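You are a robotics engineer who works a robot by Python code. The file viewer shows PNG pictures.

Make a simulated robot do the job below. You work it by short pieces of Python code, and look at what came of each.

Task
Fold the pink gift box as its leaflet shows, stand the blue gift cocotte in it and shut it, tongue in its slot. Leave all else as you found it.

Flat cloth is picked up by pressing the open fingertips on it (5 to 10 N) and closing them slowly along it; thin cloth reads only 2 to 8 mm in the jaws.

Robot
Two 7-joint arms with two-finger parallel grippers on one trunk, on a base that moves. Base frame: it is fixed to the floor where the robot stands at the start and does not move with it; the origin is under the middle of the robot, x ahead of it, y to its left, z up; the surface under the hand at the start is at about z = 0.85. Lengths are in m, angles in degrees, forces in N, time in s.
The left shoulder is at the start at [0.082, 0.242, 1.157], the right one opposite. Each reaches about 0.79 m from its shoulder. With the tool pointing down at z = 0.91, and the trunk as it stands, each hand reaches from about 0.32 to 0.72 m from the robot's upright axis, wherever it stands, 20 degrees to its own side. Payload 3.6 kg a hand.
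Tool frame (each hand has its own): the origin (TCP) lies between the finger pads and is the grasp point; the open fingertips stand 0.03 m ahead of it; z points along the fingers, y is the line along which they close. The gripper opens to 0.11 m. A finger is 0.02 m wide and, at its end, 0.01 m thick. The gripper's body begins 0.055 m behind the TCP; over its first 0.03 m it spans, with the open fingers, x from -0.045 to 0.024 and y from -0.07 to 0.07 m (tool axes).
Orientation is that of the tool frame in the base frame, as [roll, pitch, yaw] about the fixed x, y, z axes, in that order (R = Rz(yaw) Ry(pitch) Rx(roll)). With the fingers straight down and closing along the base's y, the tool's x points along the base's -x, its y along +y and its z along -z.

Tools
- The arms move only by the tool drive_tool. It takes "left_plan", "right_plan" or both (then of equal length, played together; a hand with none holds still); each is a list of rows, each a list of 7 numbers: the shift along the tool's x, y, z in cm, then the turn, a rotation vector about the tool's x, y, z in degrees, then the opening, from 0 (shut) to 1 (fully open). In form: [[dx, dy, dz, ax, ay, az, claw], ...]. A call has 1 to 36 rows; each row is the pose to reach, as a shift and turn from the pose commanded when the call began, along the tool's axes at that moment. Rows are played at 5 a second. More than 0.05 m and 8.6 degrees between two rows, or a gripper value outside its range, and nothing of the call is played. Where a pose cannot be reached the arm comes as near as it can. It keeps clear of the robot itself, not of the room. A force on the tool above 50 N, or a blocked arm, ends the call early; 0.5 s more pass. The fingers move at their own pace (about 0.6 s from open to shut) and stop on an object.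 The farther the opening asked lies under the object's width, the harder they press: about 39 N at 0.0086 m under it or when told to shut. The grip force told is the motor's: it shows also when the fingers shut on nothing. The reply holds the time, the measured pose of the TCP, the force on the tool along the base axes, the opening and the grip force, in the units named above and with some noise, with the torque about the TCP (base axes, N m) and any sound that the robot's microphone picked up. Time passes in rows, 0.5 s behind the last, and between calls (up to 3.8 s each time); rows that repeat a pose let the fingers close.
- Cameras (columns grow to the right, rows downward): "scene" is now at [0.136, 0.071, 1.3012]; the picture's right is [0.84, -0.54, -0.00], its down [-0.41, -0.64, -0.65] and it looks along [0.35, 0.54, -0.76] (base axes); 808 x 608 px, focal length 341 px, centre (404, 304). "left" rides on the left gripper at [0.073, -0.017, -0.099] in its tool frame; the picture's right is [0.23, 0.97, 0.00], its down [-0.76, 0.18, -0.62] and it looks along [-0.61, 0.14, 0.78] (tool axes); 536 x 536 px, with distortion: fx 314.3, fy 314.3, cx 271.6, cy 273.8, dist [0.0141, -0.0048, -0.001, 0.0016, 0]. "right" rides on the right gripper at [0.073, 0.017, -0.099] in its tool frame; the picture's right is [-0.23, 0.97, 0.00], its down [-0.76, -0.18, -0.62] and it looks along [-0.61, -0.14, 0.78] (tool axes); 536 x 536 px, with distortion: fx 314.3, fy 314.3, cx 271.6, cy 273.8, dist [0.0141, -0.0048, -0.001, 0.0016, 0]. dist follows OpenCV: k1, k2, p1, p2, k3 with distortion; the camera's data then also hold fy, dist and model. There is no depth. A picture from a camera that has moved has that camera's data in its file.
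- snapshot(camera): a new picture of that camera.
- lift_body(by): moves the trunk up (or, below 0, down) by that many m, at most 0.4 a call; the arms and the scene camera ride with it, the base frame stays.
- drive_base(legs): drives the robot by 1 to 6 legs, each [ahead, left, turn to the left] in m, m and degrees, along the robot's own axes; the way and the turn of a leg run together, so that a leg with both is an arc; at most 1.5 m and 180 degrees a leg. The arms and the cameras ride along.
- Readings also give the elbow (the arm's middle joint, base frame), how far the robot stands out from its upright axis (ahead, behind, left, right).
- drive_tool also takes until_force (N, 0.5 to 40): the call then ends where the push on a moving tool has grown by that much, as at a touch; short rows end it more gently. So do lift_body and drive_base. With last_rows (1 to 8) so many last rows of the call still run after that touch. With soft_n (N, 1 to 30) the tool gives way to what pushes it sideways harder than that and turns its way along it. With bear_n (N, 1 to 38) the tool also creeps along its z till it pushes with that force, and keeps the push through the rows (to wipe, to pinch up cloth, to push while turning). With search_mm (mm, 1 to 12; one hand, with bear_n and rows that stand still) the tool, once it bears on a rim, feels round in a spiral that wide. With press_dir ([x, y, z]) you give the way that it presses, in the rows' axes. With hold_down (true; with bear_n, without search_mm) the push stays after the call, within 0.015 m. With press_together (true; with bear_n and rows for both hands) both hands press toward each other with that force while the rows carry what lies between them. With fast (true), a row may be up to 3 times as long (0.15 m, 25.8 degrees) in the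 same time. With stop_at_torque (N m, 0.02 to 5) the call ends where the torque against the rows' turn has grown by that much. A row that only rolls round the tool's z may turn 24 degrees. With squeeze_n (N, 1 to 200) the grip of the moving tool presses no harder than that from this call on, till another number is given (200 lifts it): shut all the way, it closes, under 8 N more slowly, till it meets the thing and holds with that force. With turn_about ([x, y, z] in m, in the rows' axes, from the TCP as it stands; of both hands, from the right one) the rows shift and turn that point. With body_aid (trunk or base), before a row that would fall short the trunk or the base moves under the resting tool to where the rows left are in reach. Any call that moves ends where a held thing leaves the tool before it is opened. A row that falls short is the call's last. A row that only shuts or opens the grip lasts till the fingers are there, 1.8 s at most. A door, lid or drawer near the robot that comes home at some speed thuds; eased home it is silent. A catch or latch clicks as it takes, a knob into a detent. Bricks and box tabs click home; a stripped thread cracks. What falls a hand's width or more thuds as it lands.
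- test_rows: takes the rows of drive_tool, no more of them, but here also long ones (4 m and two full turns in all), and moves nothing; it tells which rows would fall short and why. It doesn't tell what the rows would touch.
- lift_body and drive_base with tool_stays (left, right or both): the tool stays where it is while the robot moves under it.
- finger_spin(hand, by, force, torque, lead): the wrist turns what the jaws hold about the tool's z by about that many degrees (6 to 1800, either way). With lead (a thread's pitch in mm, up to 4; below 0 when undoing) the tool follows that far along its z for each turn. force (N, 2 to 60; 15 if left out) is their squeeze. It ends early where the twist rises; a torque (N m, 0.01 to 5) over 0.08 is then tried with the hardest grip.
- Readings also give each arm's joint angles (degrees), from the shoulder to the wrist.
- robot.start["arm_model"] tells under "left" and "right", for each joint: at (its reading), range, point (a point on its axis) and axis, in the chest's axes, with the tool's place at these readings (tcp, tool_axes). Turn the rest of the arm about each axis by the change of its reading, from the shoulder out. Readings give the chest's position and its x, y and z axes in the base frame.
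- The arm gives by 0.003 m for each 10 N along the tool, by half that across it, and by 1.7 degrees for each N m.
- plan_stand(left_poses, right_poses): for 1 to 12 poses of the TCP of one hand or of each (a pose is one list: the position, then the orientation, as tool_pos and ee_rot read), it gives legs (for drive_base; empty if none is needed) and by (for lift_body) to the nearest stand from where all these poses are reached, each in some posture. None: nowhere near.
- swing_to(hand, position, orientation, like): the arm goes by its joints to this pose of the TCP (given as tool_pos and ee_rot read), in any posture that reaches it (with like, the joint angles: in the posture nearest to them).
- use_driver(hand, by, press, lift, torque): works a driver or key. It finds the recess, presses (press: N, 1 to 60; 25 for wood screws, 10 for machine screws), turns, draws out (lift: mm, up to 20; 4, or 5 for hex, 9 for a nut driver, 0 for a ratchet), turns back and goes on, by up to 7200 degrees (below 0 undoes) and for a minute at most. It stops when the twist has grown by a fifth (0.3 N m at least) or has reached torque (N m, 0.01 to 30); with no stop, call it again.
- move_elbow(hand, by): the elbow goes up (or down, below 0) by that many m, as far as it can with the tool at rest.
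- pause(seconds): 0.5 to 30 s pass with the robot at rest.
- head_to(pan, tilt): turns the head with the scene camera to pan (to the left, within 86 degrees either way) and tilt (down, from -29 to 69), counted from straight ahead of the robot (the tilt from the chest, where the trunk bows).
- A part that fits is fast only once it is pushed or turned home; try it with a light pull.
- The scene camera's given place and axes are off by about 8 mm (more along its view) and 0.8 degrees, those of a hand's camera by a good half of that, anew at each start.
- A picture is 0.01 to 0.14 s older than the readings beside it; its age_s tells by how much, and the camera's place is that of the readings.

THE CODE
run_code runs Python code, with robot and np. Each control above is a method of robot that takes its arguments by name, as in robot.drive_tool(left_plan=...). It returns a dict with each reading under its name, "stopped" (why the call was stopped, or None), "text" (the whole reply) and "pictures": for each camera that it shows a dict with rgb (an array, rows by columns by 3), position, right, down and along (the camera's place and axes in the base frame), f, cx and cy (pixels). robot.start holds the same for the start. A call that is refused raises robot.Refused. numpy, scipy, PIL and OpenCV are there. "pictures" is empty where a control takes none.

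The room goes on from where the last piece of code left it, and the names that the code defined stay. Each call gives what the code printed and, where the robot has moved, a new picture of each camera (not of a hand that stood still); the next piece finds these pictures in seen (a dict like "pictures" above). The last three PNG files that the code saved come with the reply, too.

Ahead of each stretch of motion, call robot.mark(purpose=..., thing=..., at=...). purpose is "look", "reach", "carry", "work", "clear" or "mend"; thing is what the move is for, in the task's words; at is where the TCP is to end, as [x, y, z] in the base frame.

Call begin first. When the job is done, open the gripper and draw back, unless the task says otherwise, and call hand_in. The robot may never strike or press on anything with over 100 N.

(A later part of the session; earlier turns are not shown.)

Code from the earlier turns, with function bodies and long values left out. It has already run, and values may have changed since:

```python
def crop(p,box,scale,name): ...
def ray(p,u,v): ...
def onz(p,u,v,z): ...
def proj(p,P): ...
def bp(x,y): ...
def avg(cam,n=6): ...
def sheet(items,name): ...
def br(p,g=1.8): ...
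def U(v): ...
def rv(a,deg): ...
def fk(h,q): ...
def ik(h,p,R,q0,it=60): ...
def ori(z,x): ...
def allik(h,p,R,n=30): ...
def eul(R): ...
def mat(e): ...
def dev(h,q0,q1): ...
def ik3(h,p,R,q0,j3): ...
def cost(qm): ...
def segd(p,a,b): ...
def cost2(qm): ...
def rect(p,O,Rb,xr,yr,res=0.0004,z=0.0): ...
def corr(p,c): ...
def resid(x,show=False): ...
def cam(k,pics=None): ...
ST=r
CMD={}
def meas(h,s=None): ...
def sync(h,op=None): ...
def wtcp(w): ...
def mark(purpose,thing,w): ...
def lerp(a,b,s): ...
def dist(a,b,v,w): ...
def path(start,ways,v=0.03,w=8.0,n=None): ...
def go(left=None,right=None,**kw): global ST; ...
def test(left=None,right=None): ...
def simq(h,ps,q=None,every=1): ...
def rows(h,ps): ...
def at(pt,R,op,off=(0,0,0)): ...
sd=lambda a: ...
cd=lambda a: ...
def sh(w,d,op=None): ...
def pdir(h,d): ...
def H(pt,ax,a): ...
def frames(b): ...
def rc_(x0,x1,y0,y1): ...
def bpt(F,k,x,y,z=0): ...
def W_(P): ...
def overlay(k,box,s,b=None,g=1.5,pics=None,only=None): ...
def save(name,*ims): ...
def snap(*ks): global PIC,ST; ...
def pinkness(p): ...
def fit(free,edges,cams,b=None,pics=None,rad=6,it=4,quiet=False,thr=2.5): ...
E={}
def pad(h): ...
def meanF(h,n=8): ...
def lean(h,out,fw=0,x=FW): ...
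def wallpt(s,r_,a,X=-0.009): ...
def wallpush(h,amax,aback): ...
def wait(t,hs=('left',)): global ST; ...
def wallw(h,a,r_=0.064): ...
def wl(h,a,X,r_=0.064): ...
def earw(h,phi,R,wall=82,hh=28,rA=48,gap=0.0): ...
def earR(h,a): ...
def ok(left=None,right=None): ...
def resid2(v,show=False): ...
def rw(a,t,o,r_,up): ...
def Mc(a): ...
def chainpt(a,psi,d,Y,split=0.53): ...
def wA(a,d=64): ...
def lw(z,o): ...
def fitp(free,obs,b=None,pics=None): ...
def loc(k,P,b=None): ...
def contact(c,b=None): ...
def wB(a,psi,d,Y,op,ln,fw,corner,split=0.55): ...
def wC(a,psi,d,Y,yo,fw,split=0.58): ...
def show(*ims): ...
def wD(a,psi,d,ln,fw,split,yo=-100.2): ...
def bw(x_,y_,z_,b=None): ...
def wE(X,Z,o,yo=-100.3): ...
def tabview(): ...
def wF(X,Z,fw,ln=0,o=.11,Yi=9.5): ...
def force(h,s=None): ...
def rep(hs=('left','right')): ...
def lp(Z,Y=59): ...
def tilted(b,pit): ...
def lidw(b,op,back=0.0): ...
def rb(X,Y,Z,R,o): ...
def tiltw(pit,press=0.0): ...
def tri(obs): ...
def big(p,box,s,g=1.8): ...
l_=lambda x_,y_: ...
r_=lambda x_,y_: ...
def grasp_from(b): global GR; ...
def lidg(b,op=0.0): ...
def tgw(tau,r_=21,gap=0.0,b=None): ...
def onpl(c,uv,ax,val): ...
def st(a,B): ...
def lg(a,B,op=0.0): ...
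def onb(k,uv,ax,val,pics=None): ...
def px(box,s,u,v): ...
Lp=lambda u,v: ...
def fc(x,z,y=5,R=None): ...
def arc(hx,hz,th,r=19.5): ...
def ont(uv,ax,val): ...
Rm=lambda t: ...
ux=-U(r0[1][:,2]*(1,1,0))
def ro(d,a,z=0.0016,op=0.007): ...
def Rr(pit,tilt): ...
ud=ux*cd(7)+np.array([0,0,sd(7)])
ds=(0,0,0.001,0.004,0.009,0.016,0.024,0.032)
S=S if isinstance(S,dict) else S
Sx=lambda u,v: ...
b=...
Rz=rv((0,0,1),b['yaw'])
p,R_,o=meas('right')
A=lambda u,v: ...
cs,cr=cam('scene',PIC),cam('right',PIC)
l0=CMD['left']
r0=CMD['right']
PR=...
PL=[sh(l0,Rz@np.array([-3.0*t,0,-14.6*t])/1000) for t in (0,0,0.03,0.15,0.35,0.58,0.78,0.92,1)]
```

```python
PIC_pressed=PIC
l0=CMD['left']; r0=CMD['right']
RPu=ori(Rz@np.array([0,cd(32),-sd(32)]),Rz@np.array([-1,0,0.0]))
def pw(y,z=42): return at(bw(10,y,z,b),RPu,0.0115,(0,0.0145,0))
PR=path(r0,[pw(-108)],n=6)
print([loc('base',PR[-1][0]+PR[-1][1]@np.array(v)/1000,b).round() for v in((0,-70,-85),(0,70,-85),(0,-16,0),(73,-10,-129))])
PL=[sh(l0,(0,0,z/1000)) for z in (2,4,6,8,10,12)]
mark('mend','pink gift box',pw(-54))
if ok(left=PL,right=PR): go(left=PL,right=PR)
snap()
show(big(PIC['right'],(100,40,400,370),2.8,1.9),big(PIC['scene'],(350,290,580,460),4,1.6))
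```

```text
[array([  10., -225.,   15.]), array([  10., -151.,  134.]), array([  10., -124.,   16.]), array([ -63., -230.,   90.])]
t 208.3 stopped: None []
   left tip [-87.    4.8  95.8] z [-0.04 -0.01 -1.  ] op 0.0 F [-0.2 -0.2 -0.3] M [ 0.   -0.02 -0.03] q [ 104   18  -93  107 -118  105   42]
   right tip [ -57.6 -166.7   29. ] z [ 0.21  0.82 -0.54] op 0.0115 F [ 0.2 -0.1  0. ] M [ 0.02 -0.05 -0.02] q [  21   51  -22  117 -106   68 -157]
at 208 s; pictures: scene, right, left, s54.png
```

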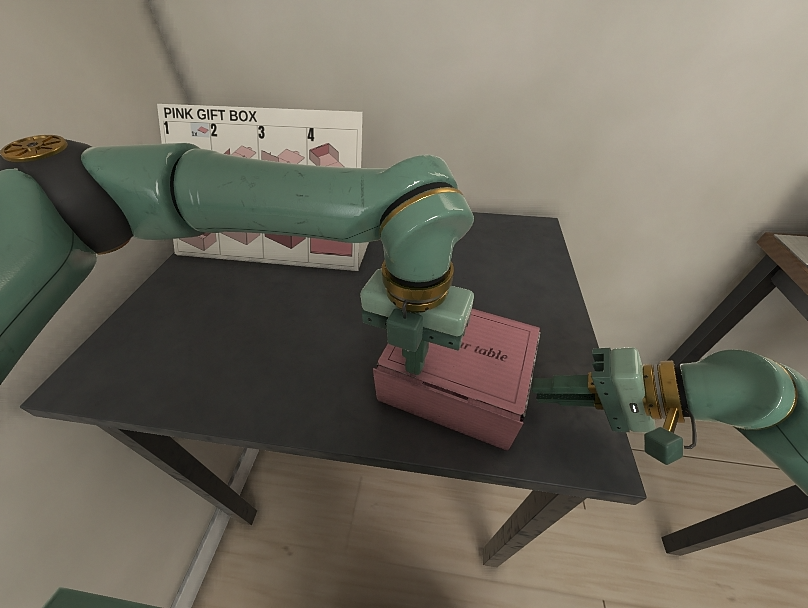

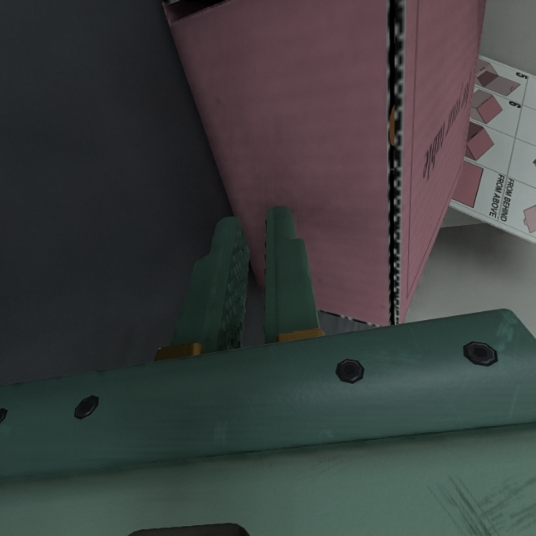

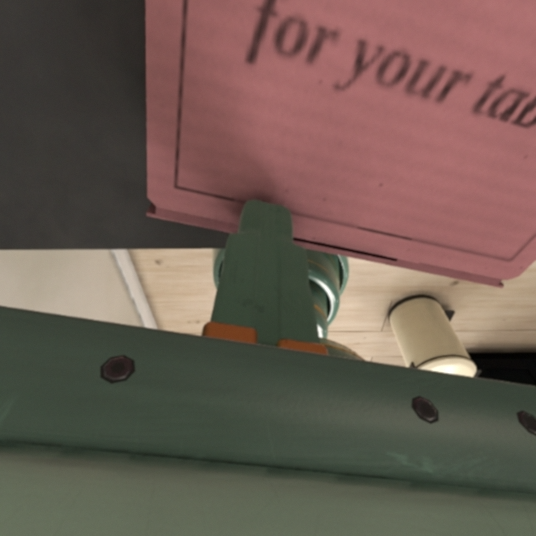

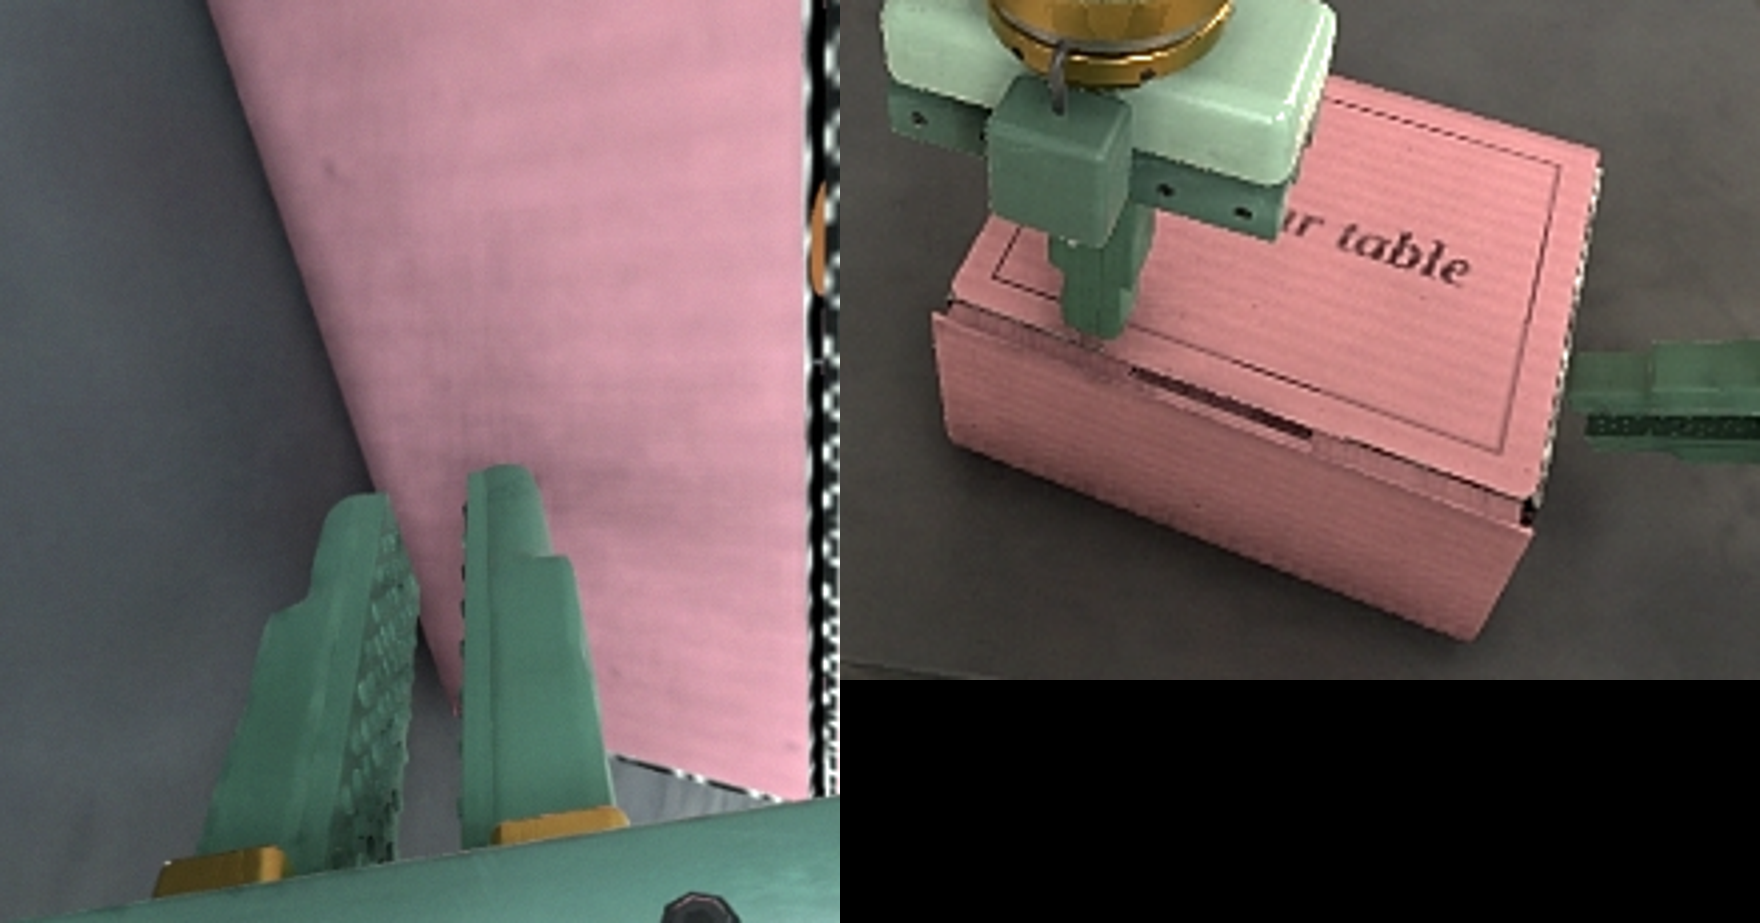

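```python
l0=CMD['left']
PR=[pw(y) for y in (-103,-99,-94,-87,-79,-71,-63,-57,-54)]
endL=(np.array([-0.06,0.21,0.20]),lean('left',8,0),0.11)
PL=path(l0,[sh(l0,(0,0.008,0.04),0.02),(np.array([-0.075,0.09,0.18]),lerp(l0,endL,.5)[1],0.07),endL],n=len(PR))
mark('mend','pink gift box',PR[-1])
if ok(left=PL,right=PR):
    go(left=PL,right=PR)
    r0=CMD['right']
    endR=(np.array([-0.04,-0.23,0.17]),ori((0.15,0.62,-0.77),(-1,0,0.25)),0.11)
    PR=path(r0,[sh(pw(-75,56),(0,0,0),0.015),(np.array([-0.05,-0.175,0.095]),lerp(r0,endR,.45)[1],0.06),endR],v=0.025)
    mark('clear','pink gift box',endR)
    if not ST['stopped'] and ok(right=PR): go(right=PR,squeeze_n=200)
snap()
show(big(PIC['scene'],(320,270,550,460),5,1.5))
```

```text
t 210.5 stopped: None []
   left tip [-61.  207.2 199. ] z [-0.   -0.14 -0.99] op 0.11 F [ 0.2 -0.7  0.2] M [ 0.01 -0.   -0.01] q [ 115   56  -88  114 -109  114   22]
   right tip [ -44.9 -115.4   30.6] z [ 0.21  0.82 -0.54] op 0.0115 F [ 0.7 -2.4  1.8] M [ 0.12 -0.03  0.04] q [  28   44  -30  116 -115   68 -149]
t 212.5 stopped: None []
   left tip [-60.8 207.  198.7] z [-0.   -0.14 -0.99] op 0.11 F [-0.7  0.6 -0.5] M [-0.04 -0.02 -0.02] q [ 115   56  -88  114 -109  114   22]
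   right tip [ -40.9 -229.9  169.7] z [ 0.14  0.62 -0.77] op 0.1097 F [ 0.9 -0.2 -0.2] M [ 0.01 -0.01 -0.03] q [  57   61  -30  117 -109  100 -151]
at 213 s; pictures: scene, right, left, s55.png
```

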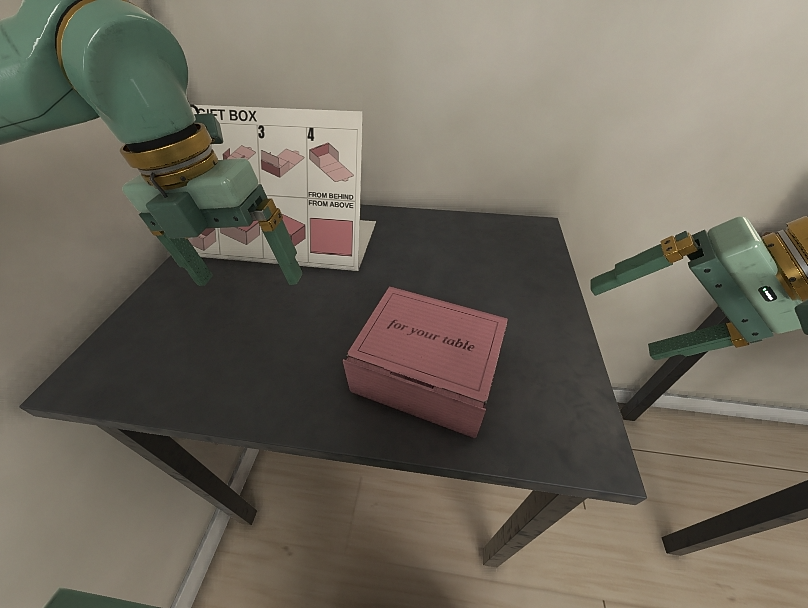

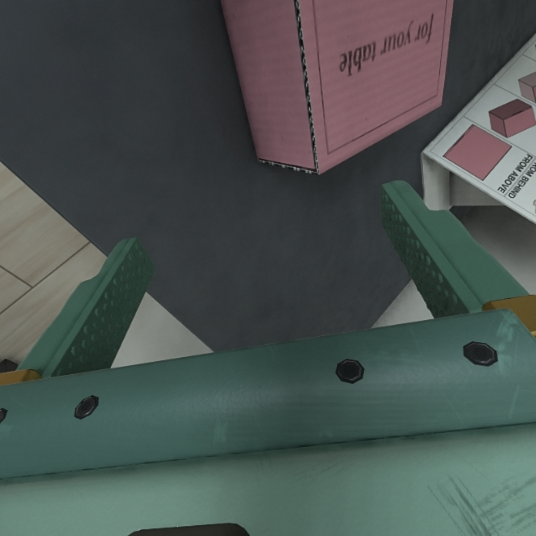

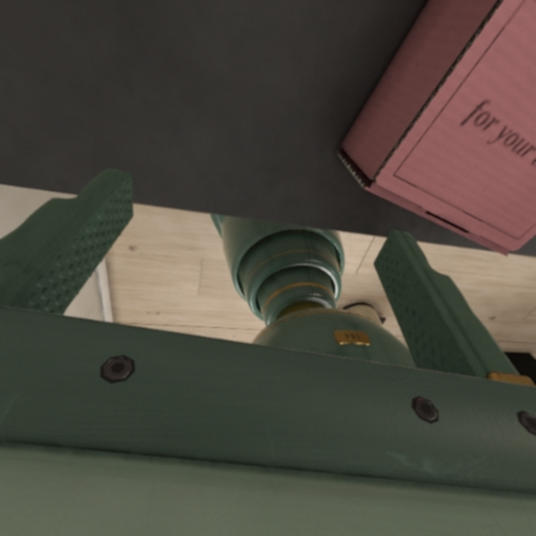

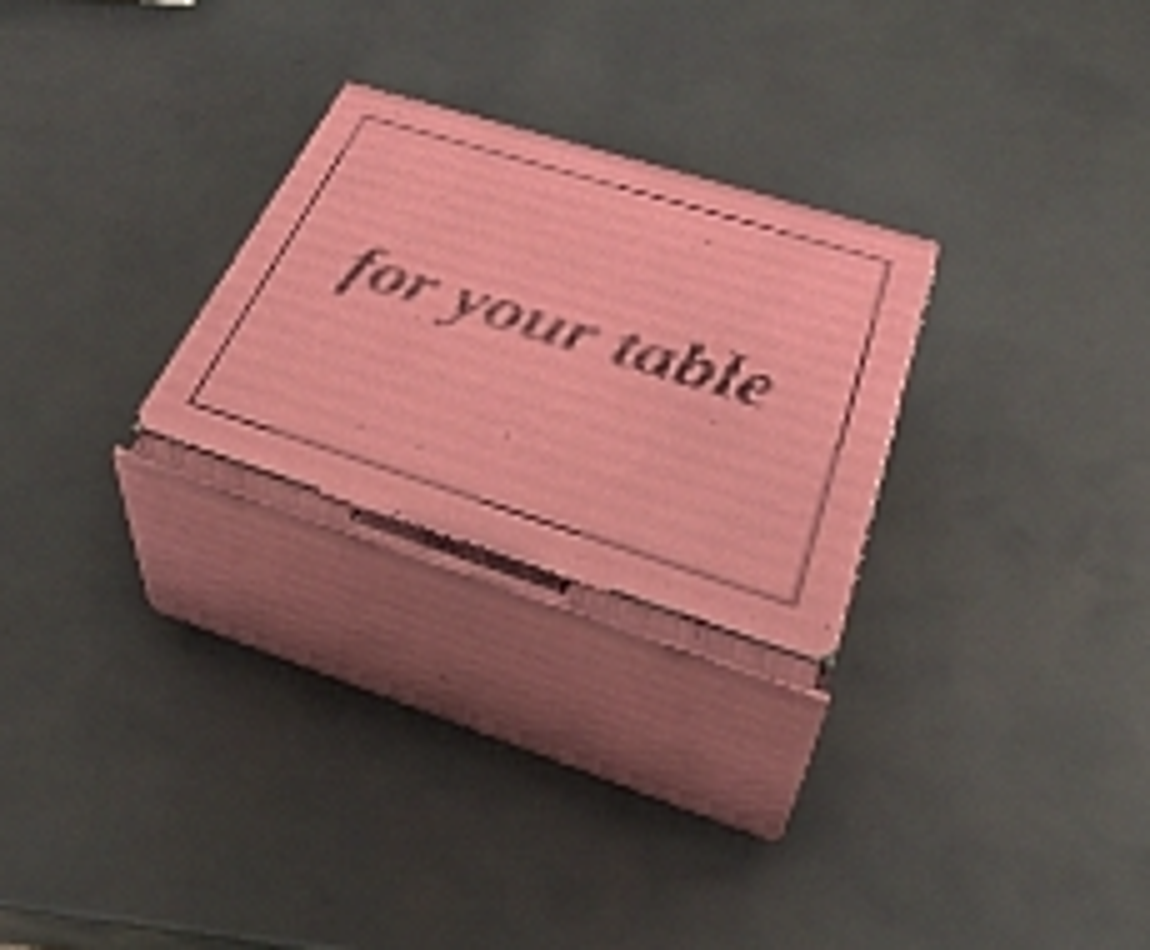

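```python
bf={**b,'x':-28,'y':-10,'yaw':-13.5,'B':88.5,'lid':91,'L':89,'R':90}
bf=fit(['x','y','yaw','B','lid','F'],E['Fup']+E['lid']+E['tslot'],['scene','left','right'],b=bf,pics=PIC)
show(overlay('scene',(320,270,550,460),4,b=bf,pics=PIC,only=['lid','F','r1']),big(PIC['left'],(320,0,536,270),3,1.6))
```

```text
['scene', 'left', 'right'] {'x': -30.3, 'y': -7.4, 'yaw': -13.5, 'B': 87.4, 'lid': 92.5, 'F': 90.0} n 308 med 0.26
at 213 s; pictures: s56.png
```

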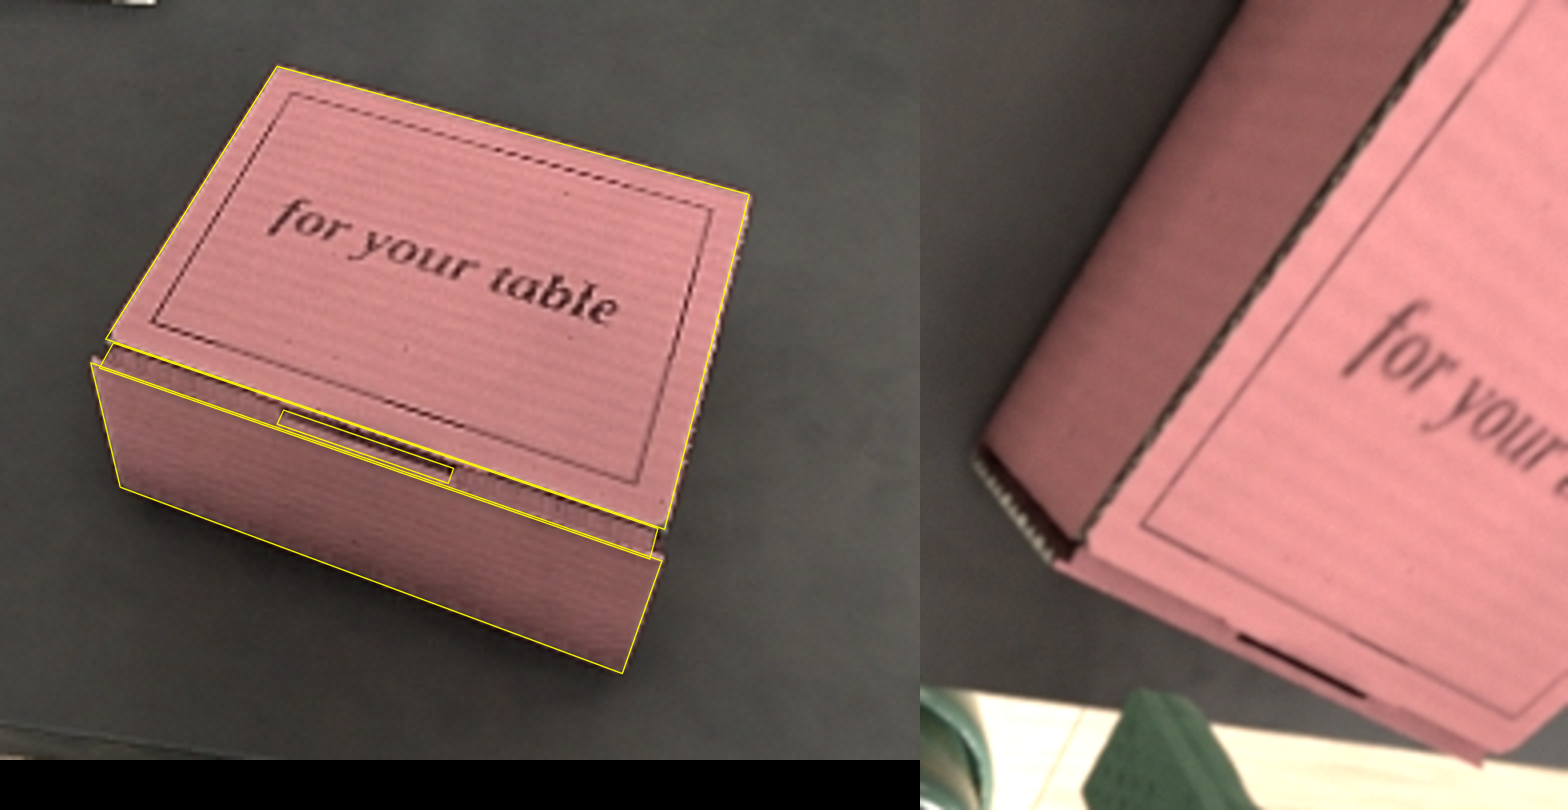

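Request:
hand_in()

```text
Handed in.
```

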